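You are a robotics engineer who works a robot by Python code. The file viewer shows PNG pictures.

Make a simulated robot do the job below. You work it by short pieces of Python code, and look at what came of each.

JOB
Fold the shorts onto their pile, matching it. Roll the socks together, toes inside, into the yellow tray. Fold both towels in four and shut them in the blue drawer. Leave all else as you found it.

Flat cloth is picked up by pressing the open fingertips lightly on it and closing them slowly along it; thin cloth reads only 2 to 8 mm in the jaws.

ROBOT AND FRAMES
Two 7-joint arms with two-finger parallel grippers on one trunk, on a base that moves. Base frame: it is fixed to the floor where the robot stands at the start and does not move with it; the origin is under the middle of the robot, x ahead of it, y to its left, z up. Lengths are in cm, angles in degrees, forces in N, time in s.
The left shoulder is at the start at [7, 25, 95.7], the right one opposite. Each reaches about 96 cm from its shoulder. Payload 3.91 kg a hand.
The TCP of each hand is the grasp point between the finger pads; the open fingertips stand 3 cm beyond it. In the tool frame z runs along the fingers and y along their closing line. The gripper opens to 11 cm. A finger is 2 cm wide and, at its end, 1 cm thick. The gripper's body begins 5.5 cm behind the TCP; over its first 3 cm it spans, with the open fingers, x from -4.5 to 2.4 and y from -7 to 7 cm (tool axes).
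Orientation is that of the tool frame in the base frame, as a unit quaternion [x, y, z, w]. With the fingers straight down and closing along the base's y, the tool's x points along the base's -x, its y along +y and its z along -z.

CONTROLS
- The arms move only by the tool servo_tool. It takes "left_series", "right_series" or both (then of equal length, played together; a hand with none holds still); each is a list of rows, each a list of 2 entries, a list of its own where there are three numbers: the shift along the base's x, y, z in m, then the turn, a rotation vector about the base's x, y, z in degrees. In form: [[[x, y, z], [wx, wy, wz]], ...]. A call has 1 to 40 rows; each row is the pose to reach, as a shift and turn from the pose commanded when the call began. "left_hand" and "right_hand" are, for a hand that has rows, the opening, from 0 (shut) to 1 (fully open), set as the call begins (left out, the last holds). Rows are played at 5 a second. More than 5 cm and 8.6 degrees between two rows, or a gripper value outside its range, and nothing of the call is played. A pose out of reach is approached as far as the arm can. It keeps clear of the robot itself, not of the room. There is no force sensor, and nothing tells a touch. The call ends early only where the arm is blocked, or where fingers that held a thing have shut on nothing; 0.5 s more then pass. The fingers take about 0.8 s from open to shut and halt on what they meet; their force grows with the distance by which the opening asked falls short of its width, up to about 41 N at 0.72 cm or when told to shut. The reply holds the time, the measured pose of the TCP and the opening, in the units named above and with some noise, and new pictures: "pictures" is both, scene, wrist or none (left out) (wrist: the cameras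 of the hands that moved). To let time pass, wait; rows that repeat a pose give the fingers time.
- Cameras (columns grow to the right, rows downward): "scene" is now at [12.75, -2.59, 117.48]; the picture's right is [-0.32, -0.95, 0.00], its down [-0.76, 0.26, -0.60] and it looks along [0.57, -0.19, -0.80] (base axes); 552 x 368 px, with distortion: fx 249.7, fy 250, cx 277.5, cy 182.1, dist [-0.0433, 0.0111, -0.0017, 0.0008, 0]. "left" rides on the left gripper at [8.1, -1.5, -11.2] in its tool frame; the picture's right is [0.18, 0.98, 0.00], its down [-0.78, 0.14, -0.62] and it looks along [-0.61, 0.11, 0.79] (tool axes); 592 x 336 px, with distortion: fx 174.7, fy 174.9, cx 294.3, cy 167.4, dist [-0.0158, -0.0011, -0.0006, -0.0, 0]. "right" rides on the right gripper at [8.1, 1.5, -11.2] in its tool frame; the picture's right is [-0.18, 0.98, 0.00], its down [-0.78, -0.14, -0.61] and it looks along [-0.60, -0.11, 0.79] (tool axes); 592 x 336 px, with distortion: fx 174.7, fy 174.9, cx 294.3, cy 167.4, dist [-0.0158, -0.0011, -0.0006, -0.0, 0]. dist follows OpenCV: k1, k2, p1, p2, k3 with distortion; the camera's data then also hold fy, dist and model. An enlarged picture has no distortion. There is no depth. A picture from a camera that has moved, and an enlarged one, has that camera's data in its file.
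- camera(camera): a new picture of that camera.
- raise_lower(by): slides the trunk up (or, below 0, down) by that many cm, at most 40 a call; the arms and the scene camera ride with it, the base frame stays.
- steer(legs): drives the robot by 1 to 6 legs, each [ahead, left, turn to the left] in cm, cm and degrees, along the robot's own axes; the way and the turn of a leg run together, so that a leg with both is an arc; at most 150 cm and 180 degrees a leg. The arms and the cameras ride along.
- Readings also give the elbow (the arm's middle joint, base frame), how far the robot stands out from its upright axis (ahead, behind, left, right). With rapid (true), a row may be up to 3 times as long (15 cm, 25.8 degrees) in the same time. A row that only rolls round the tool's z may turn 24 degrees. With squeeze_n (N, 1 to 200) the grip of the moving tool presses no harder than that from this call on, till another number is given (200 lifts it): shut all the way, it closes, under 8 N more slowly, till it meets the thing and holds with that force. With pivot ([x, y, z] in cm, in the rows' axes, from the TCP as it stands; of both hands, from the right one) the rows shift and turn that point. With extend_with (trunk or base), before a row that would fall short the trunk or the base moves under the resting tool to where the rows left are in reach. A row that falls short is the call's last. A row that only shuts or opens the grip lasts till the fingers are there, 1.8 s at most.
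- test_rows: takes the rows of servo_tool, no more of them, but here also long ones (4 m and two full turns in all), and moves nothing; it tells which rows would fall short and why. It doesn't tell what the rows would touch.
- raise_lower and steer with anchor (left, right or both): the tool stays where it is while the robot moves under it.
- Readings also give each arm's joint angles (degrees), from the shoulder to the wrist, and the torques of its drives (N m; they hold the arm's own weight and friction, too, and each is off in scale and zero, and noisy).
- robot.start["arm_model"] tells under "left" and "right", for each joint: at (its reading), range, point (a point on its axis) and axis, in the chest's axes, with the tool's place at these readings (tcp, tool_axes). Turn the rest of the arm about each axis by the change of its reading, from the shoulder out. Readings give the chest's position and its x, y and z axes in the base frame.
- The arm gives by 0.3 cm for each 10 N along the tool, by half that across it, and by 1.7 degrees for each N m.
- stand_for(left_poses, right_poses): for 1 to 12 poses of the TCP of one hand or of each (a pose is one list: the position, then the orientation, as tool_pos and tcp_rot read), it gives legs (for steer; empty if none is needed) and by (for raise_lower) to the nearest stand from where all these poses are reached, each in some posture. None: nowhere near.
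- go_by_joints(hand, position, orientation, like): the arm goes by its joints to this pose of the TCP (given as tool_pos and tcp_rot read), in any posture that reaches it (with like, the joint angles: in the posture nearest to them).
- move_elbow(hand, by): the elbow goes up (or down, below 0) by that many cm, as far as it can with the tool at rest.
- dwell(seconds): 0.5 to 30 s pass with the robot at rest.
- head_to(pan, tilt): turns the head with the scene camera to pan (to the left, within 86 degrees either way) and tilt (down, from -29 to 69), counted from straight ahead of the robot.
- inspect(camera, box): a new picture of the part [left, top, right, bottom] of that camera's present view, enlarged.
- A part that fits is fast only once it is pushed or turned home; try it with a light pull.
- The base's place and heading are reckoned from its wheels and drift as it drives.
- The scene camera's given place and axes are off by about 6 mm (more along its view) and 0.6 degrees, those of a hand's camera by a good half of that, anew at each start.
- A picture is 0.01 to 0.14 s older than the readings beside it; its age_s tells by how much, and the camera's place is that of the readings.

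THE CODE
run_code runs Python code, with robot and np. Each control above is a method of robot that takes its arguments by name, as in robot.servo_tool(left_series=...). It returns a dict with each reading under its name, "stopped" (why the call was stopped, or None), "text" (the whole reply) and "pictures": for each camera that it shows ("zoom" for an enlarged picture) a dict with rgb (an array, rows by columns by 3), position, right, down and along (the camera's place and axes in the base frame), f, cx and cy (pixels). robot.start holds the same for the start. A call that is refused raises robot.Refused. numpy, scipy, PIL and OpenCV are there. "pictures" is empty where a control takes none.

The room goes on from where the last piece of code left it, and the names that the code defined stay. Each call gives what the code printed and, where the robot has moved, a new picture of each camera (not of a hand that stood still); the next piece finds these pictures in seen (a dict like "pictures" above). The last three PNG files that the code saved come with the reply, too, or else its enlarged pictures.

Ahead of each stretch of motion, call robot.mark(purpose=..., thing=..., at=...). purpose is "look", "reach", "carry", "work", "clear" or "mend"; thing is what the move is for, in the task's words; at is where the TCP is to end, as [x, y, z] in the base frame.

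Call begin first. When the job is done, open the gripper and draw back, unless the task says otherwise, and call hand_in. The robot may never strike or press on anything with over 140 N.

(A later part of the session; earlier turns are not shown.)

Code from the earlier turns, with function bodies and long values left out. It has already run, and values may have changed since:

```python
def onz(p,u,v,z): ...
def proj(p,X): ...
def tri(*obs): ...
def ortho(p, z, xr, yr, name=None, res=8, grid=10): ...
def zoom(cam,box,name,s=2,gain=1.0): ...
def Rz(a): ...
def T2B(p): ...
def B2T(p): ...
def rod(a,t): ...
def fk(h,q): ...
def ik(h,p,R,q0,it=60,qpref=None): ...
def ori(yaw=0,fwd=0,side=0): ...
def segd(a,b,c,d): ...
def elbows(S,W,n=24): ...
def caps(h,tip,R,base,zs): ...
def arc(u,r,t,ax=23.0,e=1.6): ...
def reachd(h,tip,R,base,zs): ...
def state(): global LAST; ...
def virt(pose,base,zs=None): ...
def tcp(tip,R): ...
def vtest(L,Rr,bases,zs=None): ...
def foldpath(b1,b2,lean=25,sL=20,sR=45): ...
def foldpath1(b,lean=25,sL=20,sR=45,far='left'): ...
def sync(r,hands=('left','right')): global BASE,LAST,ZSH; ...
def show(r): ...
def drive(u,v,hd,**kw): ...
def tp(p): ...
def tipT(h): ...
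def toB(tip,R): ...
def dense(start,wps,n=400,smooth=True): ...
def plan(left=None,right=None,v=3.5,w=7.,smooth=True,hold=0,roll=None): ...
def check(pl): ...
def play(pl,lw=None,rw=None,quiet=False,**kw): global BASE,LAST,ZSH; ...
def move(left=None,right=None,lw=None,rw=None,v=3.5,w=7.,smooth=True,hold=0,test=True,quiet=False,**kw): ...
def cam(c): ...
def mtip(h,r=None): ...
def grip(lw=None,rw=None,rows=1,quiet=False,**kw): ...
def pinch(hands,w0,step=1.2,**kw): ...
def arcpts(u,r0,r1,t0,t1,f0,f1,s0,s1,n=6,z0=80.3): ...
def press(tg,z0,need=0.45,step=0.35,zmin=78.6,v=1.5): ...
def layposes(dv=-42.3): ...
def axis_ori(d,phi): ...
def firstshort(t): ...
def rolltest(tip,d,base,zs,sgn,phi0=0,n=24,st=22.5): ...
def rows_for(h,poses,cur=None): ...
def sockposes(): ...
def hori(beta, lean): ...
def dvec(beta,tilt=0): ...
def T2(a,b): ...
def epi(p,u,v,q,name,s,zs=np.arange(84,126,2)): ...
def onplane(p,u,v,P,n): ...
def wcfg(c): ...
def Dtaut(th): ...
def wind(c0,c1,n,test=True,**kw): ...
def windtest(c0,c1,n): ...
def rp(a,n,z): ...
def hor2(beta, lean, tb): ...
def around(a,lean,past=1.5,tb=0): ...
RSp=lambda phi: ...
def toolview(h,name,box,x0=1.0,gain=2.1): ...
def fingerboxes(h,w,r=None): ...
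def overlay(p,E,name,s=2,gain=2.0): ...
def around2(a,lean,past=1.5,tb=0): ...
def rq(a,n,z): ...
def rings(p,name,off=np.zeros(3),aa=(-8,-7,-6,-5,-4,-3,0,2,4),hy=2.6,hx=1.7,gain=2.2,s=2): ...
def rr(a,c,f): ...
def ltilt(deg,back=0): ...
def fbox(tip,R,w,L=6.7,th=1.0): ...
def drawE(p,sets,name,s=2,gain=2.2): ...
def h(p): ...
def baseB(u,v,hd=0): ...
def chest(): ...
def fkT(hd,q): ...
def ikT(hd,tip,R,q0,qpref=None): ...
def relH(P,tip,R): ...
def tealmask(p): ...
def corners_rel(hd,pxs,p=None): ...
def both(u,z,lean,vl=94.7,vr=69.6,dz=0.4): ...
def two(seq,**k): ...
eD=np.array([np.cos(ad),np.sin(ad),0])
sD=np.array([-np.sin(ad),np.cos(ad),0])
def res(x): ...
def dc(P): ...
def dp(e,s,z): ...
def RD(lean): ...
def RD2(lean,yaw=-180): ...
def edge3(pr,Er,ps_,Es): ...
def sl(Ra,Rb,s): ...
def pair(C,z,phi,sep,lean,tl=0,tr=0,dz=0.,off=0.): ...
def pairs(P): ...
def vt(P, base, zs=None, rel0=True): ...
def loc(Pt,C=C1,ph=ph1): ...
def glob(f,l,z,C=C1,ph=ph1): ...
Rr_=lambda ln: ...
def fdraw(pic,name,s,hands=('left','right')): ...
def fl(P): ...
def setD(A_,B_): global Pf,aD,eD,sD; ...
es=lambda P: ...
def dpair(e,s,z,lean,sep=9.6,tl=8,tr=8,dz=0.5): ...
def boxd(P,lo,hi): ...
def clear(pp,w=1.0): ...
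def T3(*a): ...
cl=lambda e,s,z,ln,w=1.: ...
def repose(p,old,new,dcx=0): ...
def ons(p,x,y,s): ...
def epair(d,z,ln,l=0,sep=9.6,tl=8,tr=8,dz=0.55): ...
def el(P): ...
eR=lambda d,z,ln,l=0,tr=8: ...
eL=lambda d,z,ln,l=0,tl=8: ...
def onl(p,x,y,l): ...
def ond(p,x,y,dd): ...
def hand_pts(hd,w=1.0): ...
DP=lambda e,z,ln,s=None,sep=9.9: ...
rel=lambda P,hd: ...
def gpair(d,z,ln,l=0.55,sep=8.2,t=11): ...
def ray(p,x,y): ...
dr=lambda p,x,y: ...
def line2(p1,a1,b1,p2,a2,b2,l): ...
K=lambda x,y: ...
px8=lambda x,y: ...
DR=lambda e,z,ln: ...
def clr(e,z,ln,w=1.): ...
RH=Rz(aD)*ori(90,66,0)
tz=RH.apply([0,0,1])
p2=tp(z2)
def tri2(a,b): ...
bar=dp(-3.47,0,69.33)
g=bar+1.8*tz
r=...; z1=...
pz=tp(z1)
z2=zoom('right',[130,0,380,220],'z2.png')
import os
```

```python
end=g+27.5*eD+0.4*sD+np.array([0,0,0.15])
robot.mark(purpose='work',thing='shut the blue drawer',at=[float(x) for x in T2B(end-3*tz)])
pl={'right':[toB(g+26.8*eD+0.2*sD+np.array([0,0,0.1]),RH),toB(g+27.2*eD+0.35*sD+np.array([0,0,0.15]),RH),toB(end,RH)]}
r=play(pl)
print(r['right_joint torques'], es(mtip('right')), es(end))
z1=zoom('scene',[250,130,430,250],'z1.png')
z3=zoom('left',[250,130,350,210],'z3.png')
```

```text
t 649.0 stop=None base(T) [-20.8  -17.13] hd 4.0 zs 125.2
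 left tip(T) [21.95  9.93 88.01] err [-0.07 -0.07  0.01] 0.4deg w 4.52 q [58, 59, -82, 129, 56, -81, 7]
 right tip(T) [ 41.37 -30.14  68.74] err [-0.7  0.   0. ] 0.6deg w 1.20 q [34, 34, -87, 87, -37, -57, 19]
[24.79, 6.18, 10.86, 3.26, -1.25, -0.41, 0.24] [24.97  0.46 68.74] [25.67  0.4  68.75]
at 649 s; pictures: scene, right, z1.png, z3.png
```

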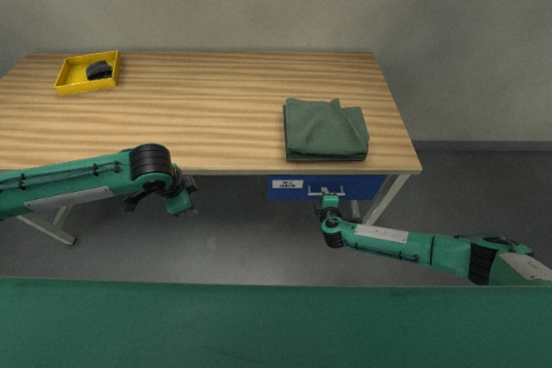

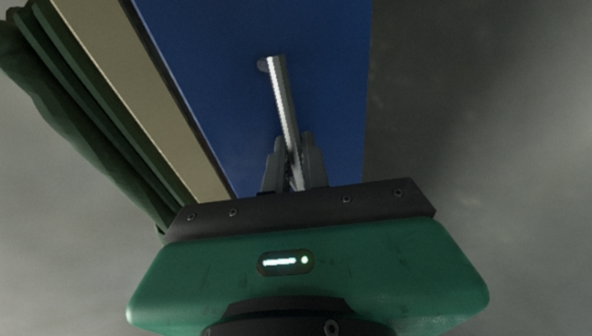

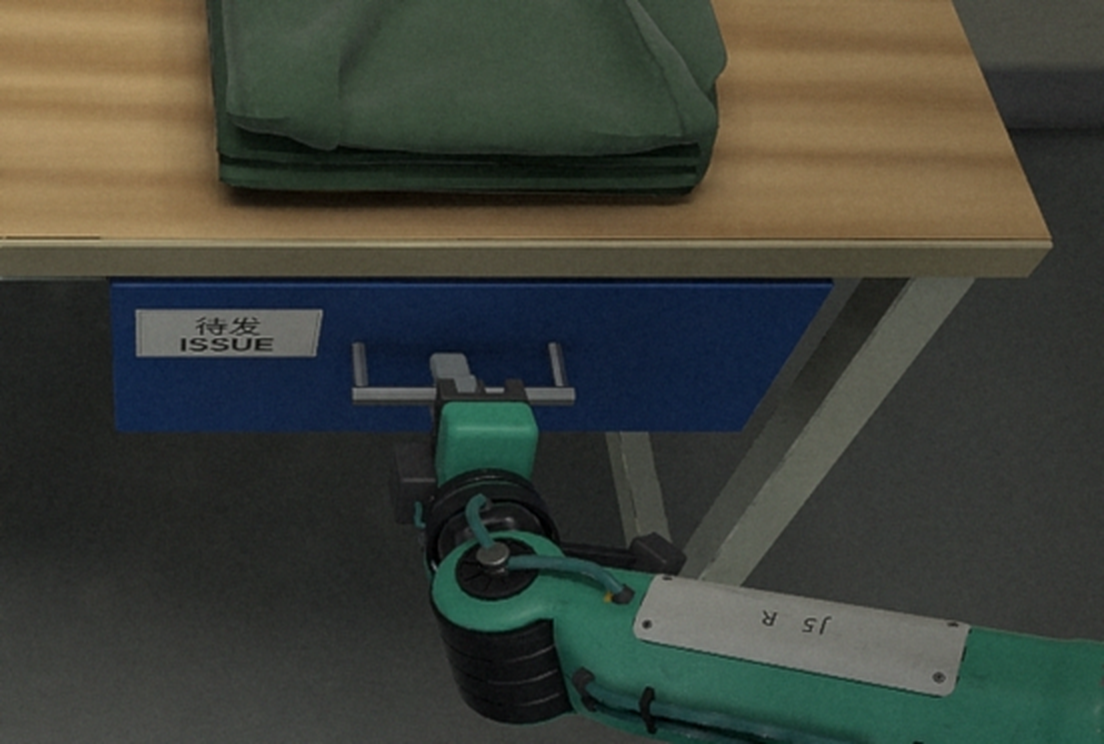

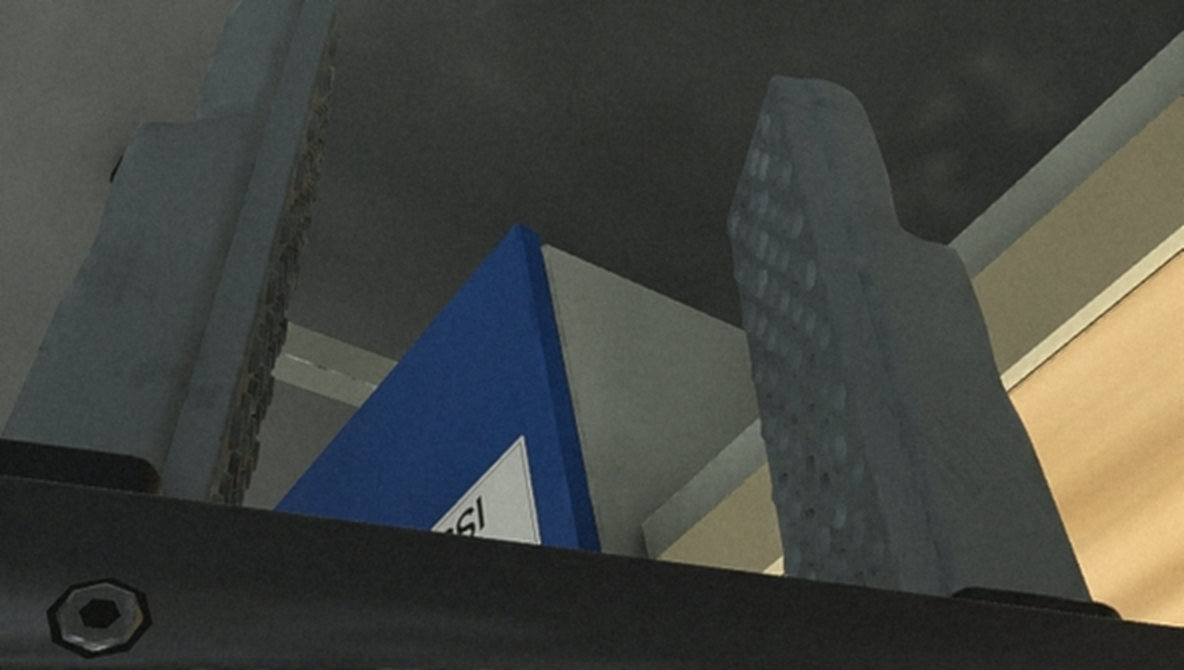

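```python
end2=end+0.4*eD
pl={'right':[toB(end2,RH)]}
r=play(pl)
print(r['right_joint torques'], es(mtip('right')), es(end2))
z4=zoom('scene',[250,130,430,250],'z4.png')
for nm,zz in (('before',z1),('after',z4)):
    a=zz['rgb'].astype(float).mean(2)[185:210,190:210].mean(1); print(nm,np.round(a))
```

```text
t 649.5 stop=None base(T) [-20.81 -17.13] hd 4.0 zs 125.2
 left tip(T) [21.9   9.94 88.06] err [-0.12 -0.06  0.06] 0.5deg w 4.52 q [58, 59, -82, 129, 56, -81, 7]
 right tip(T) [ 41.37 -30.14  68.73] err [-1.09 -0.03  0.  ] 0.6deg w 1.20 q [34, 34, -87, 86, -37, -57, 19]
[28.98, 5.21, 12.95, 2.29, -1.58, -0.24, 0.24] [24.98  0.46 68.73] [26.07  0.4  68.75]
before [ 33.  33.  32.  32.  32.  33.  31.  30.  50. 111. 111. 101.  93.  98.
  78.  43.  47.  43.  34.  36.  36.  37.  36.  35.  36.]
after [ 31.  32.  33.  32.  31.  32.  32.  31.  50. 111. 109.  99.  93.  99.
  78.  43.  48.  41.  36.  36.  37.  38.  36.  36.  37.]
at 650 s; pictures: scene, z4.png
```

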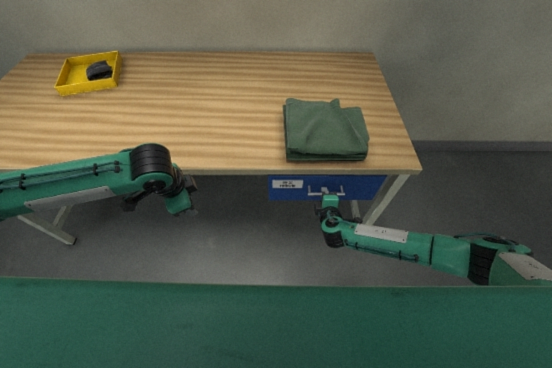

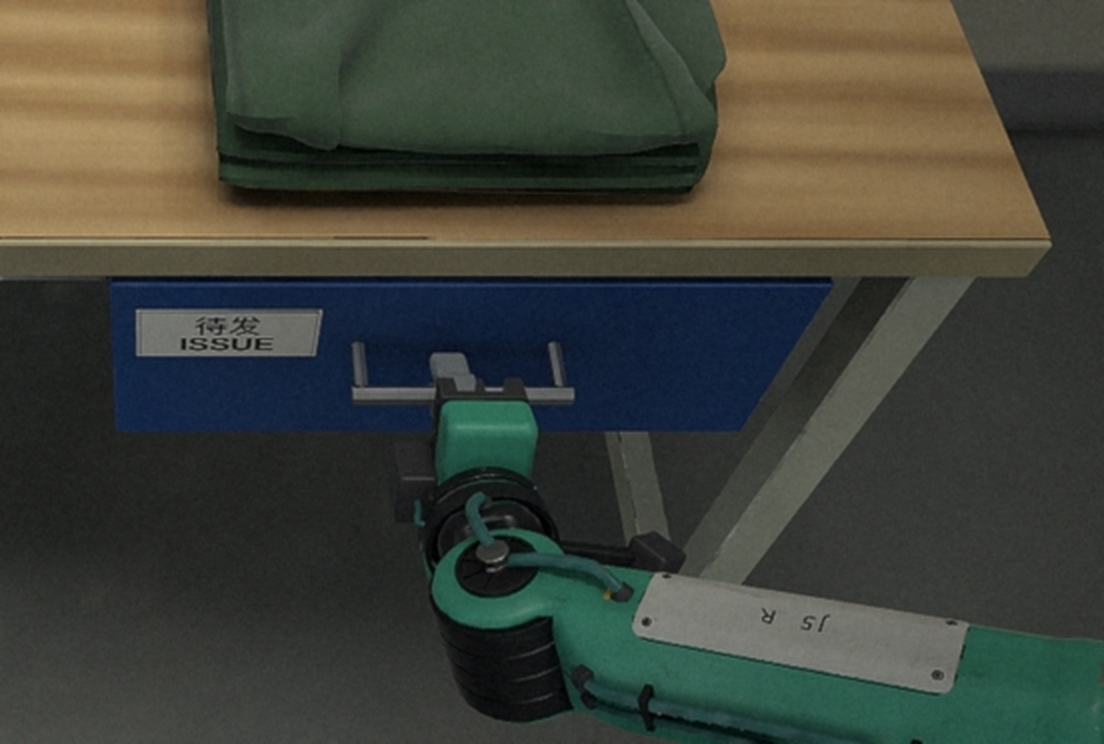

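```python
rel=end2-1.0*eD
back=rel-16*tz+np.array([0,0,1.0])
robot.mark(purpose='clear',thing='handle of the blue drawer',at=[float(x) for x in T2B(back-3*tz)])
r=play({'right':[toB(rel,RH),toB(rel,RH)]},rw=4.5,squeeze_n=200)
if r['right_gripper_width']>3:
    pl=plan(right=[(rel-5*tz,RH),(back,Rz(aD)*ori(90,55,0))],v=3.0)
    print(check(pl))
    r=play(pl,rw=7)
z1=zoom('scene',[250,80,430,230],'z1.png')
z2=zoom('scene',[45,40,135,100],'z2.png')
```

```text
t 650.9 stop=None base(T) [-20.8  -17.12] hd 4.0 zs 125.2
 left tip(T) [22.    9.98 87.97] err [-0.02 -0.02 -0.03] 0.4deg w 4.52 q [58, 59, -82, 129, 56, -81, 7]
 right tip(T) [ 41.44 -30.21  68.66] err [-0.04 -0.02 -0.09] 0.2deg w 4.48 q [33, 34, -87, 86, -38, -58, 20]
every row is in reach
t 652.9 stop=None base(T) [-20.8  -17.12] hd 4.0 zs 125.2
 left tip(T) [22.03  9.96 87.96] err [ 0.01 -0.04 -0.04] 0.4deg w 4.52 q [58, 59, -82, 129, 56, -81, 7]
 right tip(T) [ 26.87 -31.27  76.18] err [-0.02 -0.06 -0.08] 0.0deg w 6.96 q [30, 46, -89, 119, -26, -74, 7]
at 653 s; pictures: scene, right, z1.png, z2.png
```

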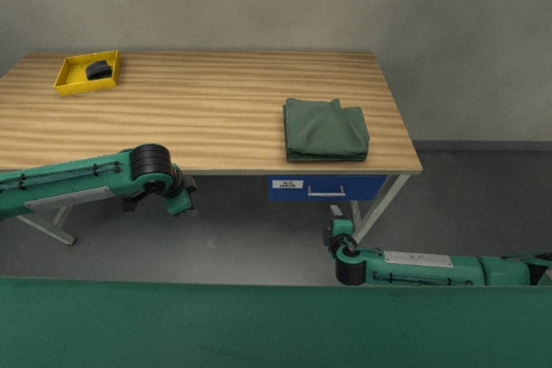

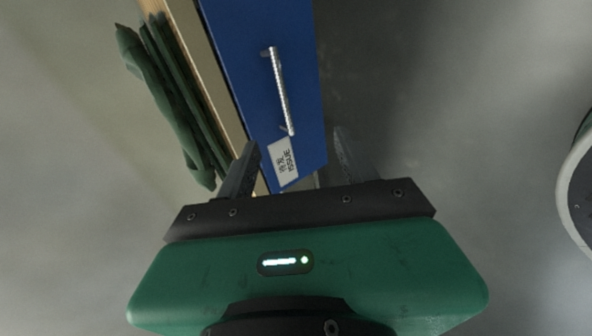

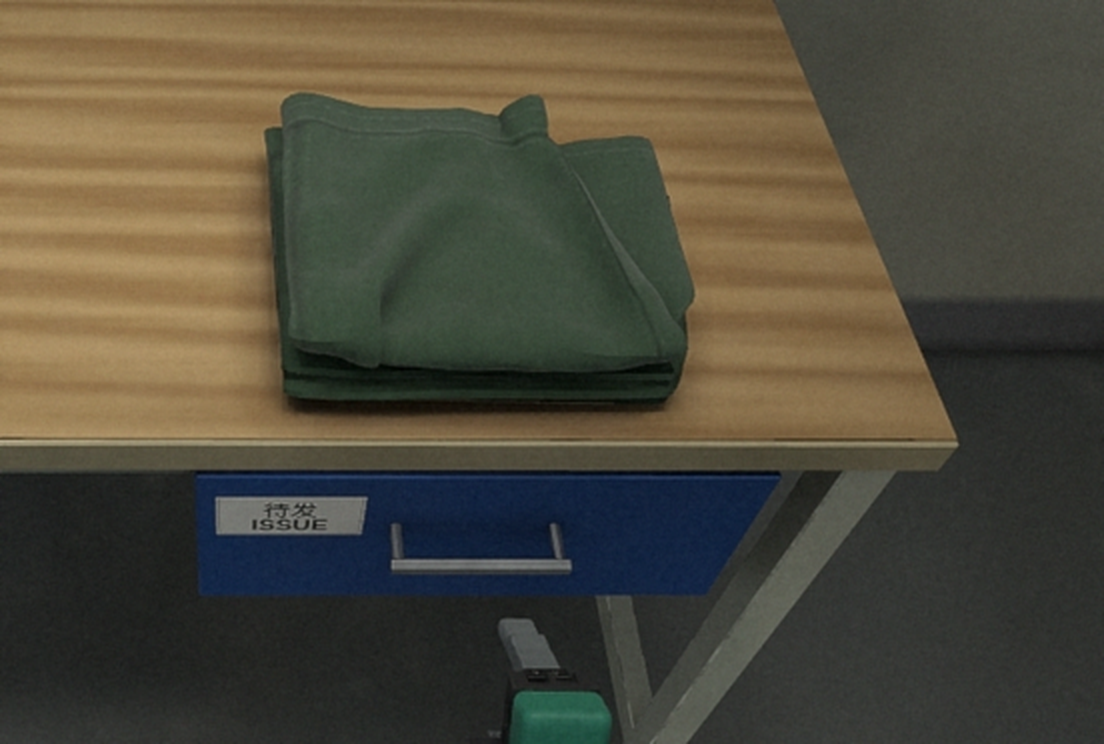

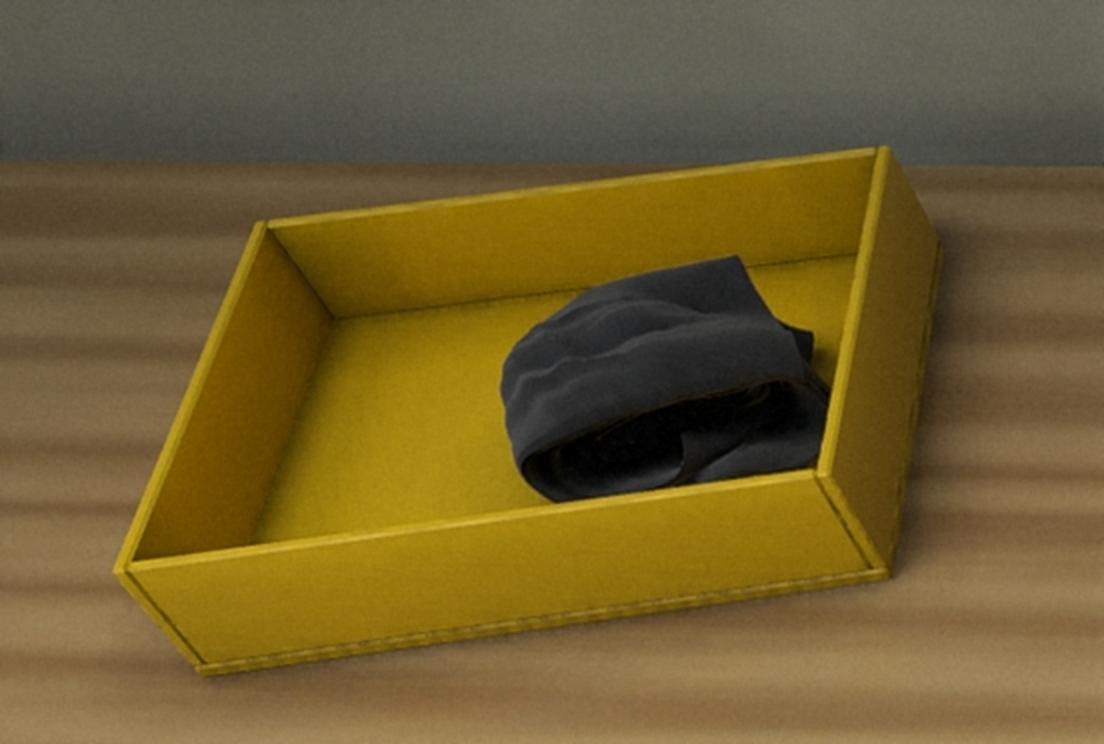

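```python
pz=tp(z1)
for nm,px,zz in [('bar L',(391,566),69.3),('bar R',(571,566),69.3)]:
    print(nm,es(onz(pz,px[0]/2,px[1]/2,zz)))
pz4=tp(z4)
for nm,px,zz in [('bar L at stop',(352,394),69.3),('bar R at stop',(574,394),69.3)]:
    print(nm,es(onz(pz4,px[0]/2,px[1]/2,zz)))
from PIL import Image
a=robot.start['pictures']['scene']['rgb']; b=cam('scene')['rgb']
Image.fromarray(np.vstack([a,b]).astype('uint8')).resize((1104,1472),Image.LANCZOS).save('x.png')
```

```text
bar L [23.07  6.77 69.3 ]
bar R [23.12 -6.53 69.3 ]
bar L at stop [23.11  6.77 69.3 ]
bar R at stop [23.14 -6.53 69.3 ]
at 653 s; pictures: x.png
```

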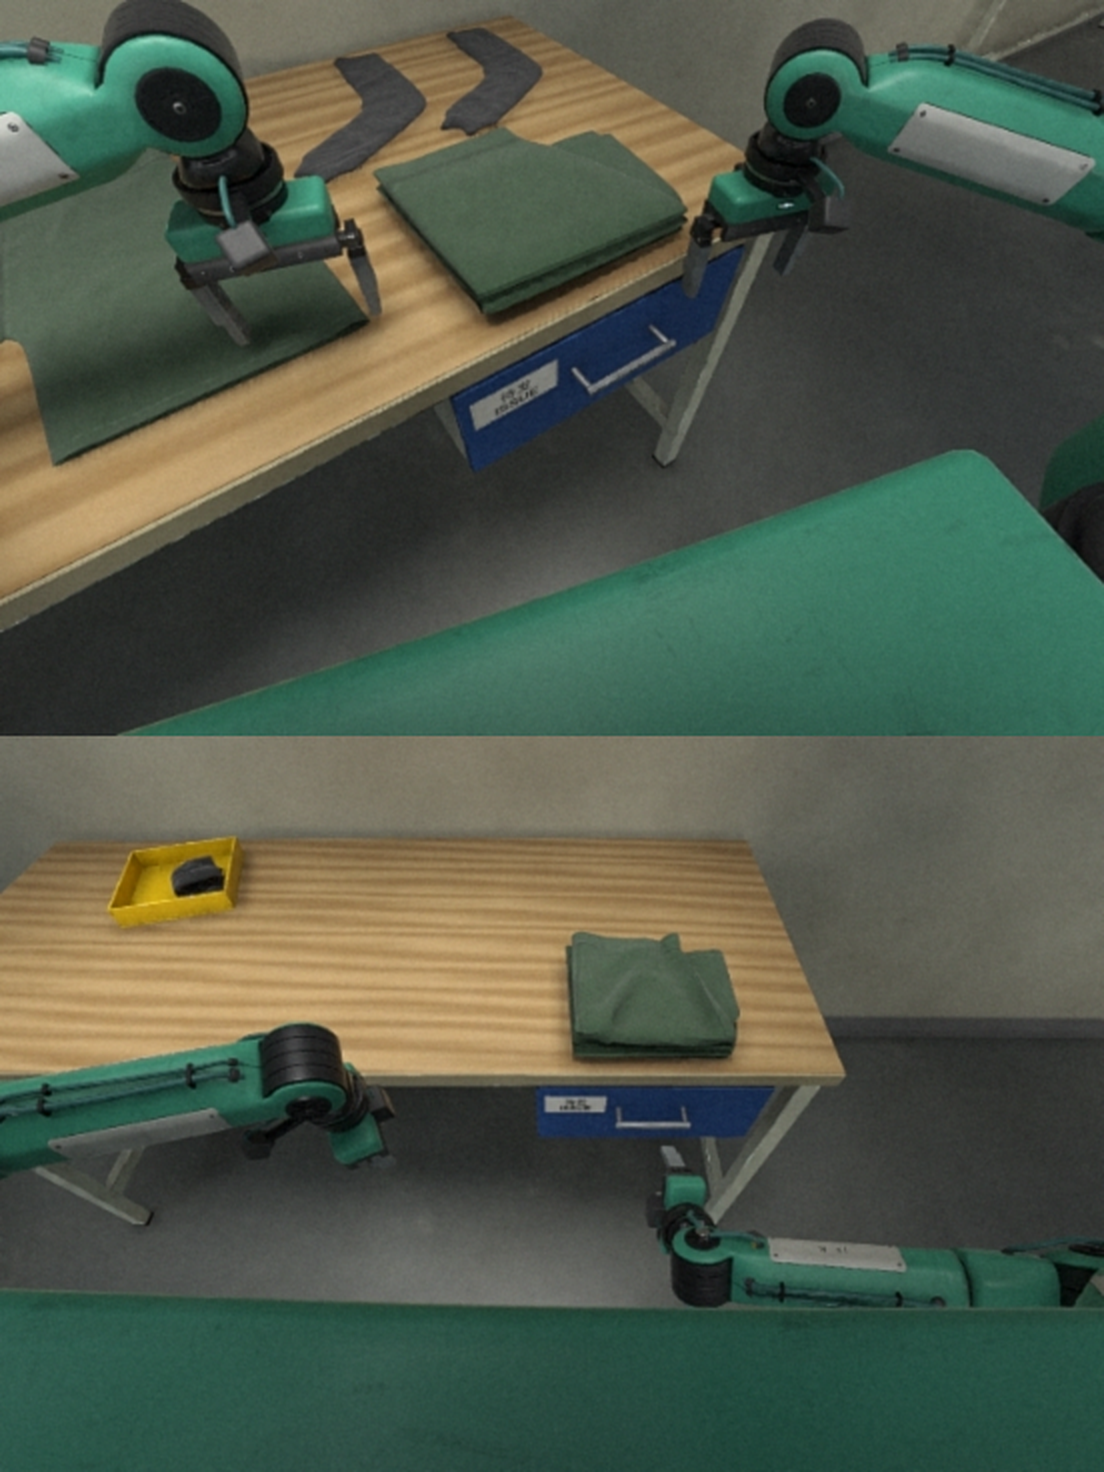

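Request:
hand_in()

```text
Handed in.
```

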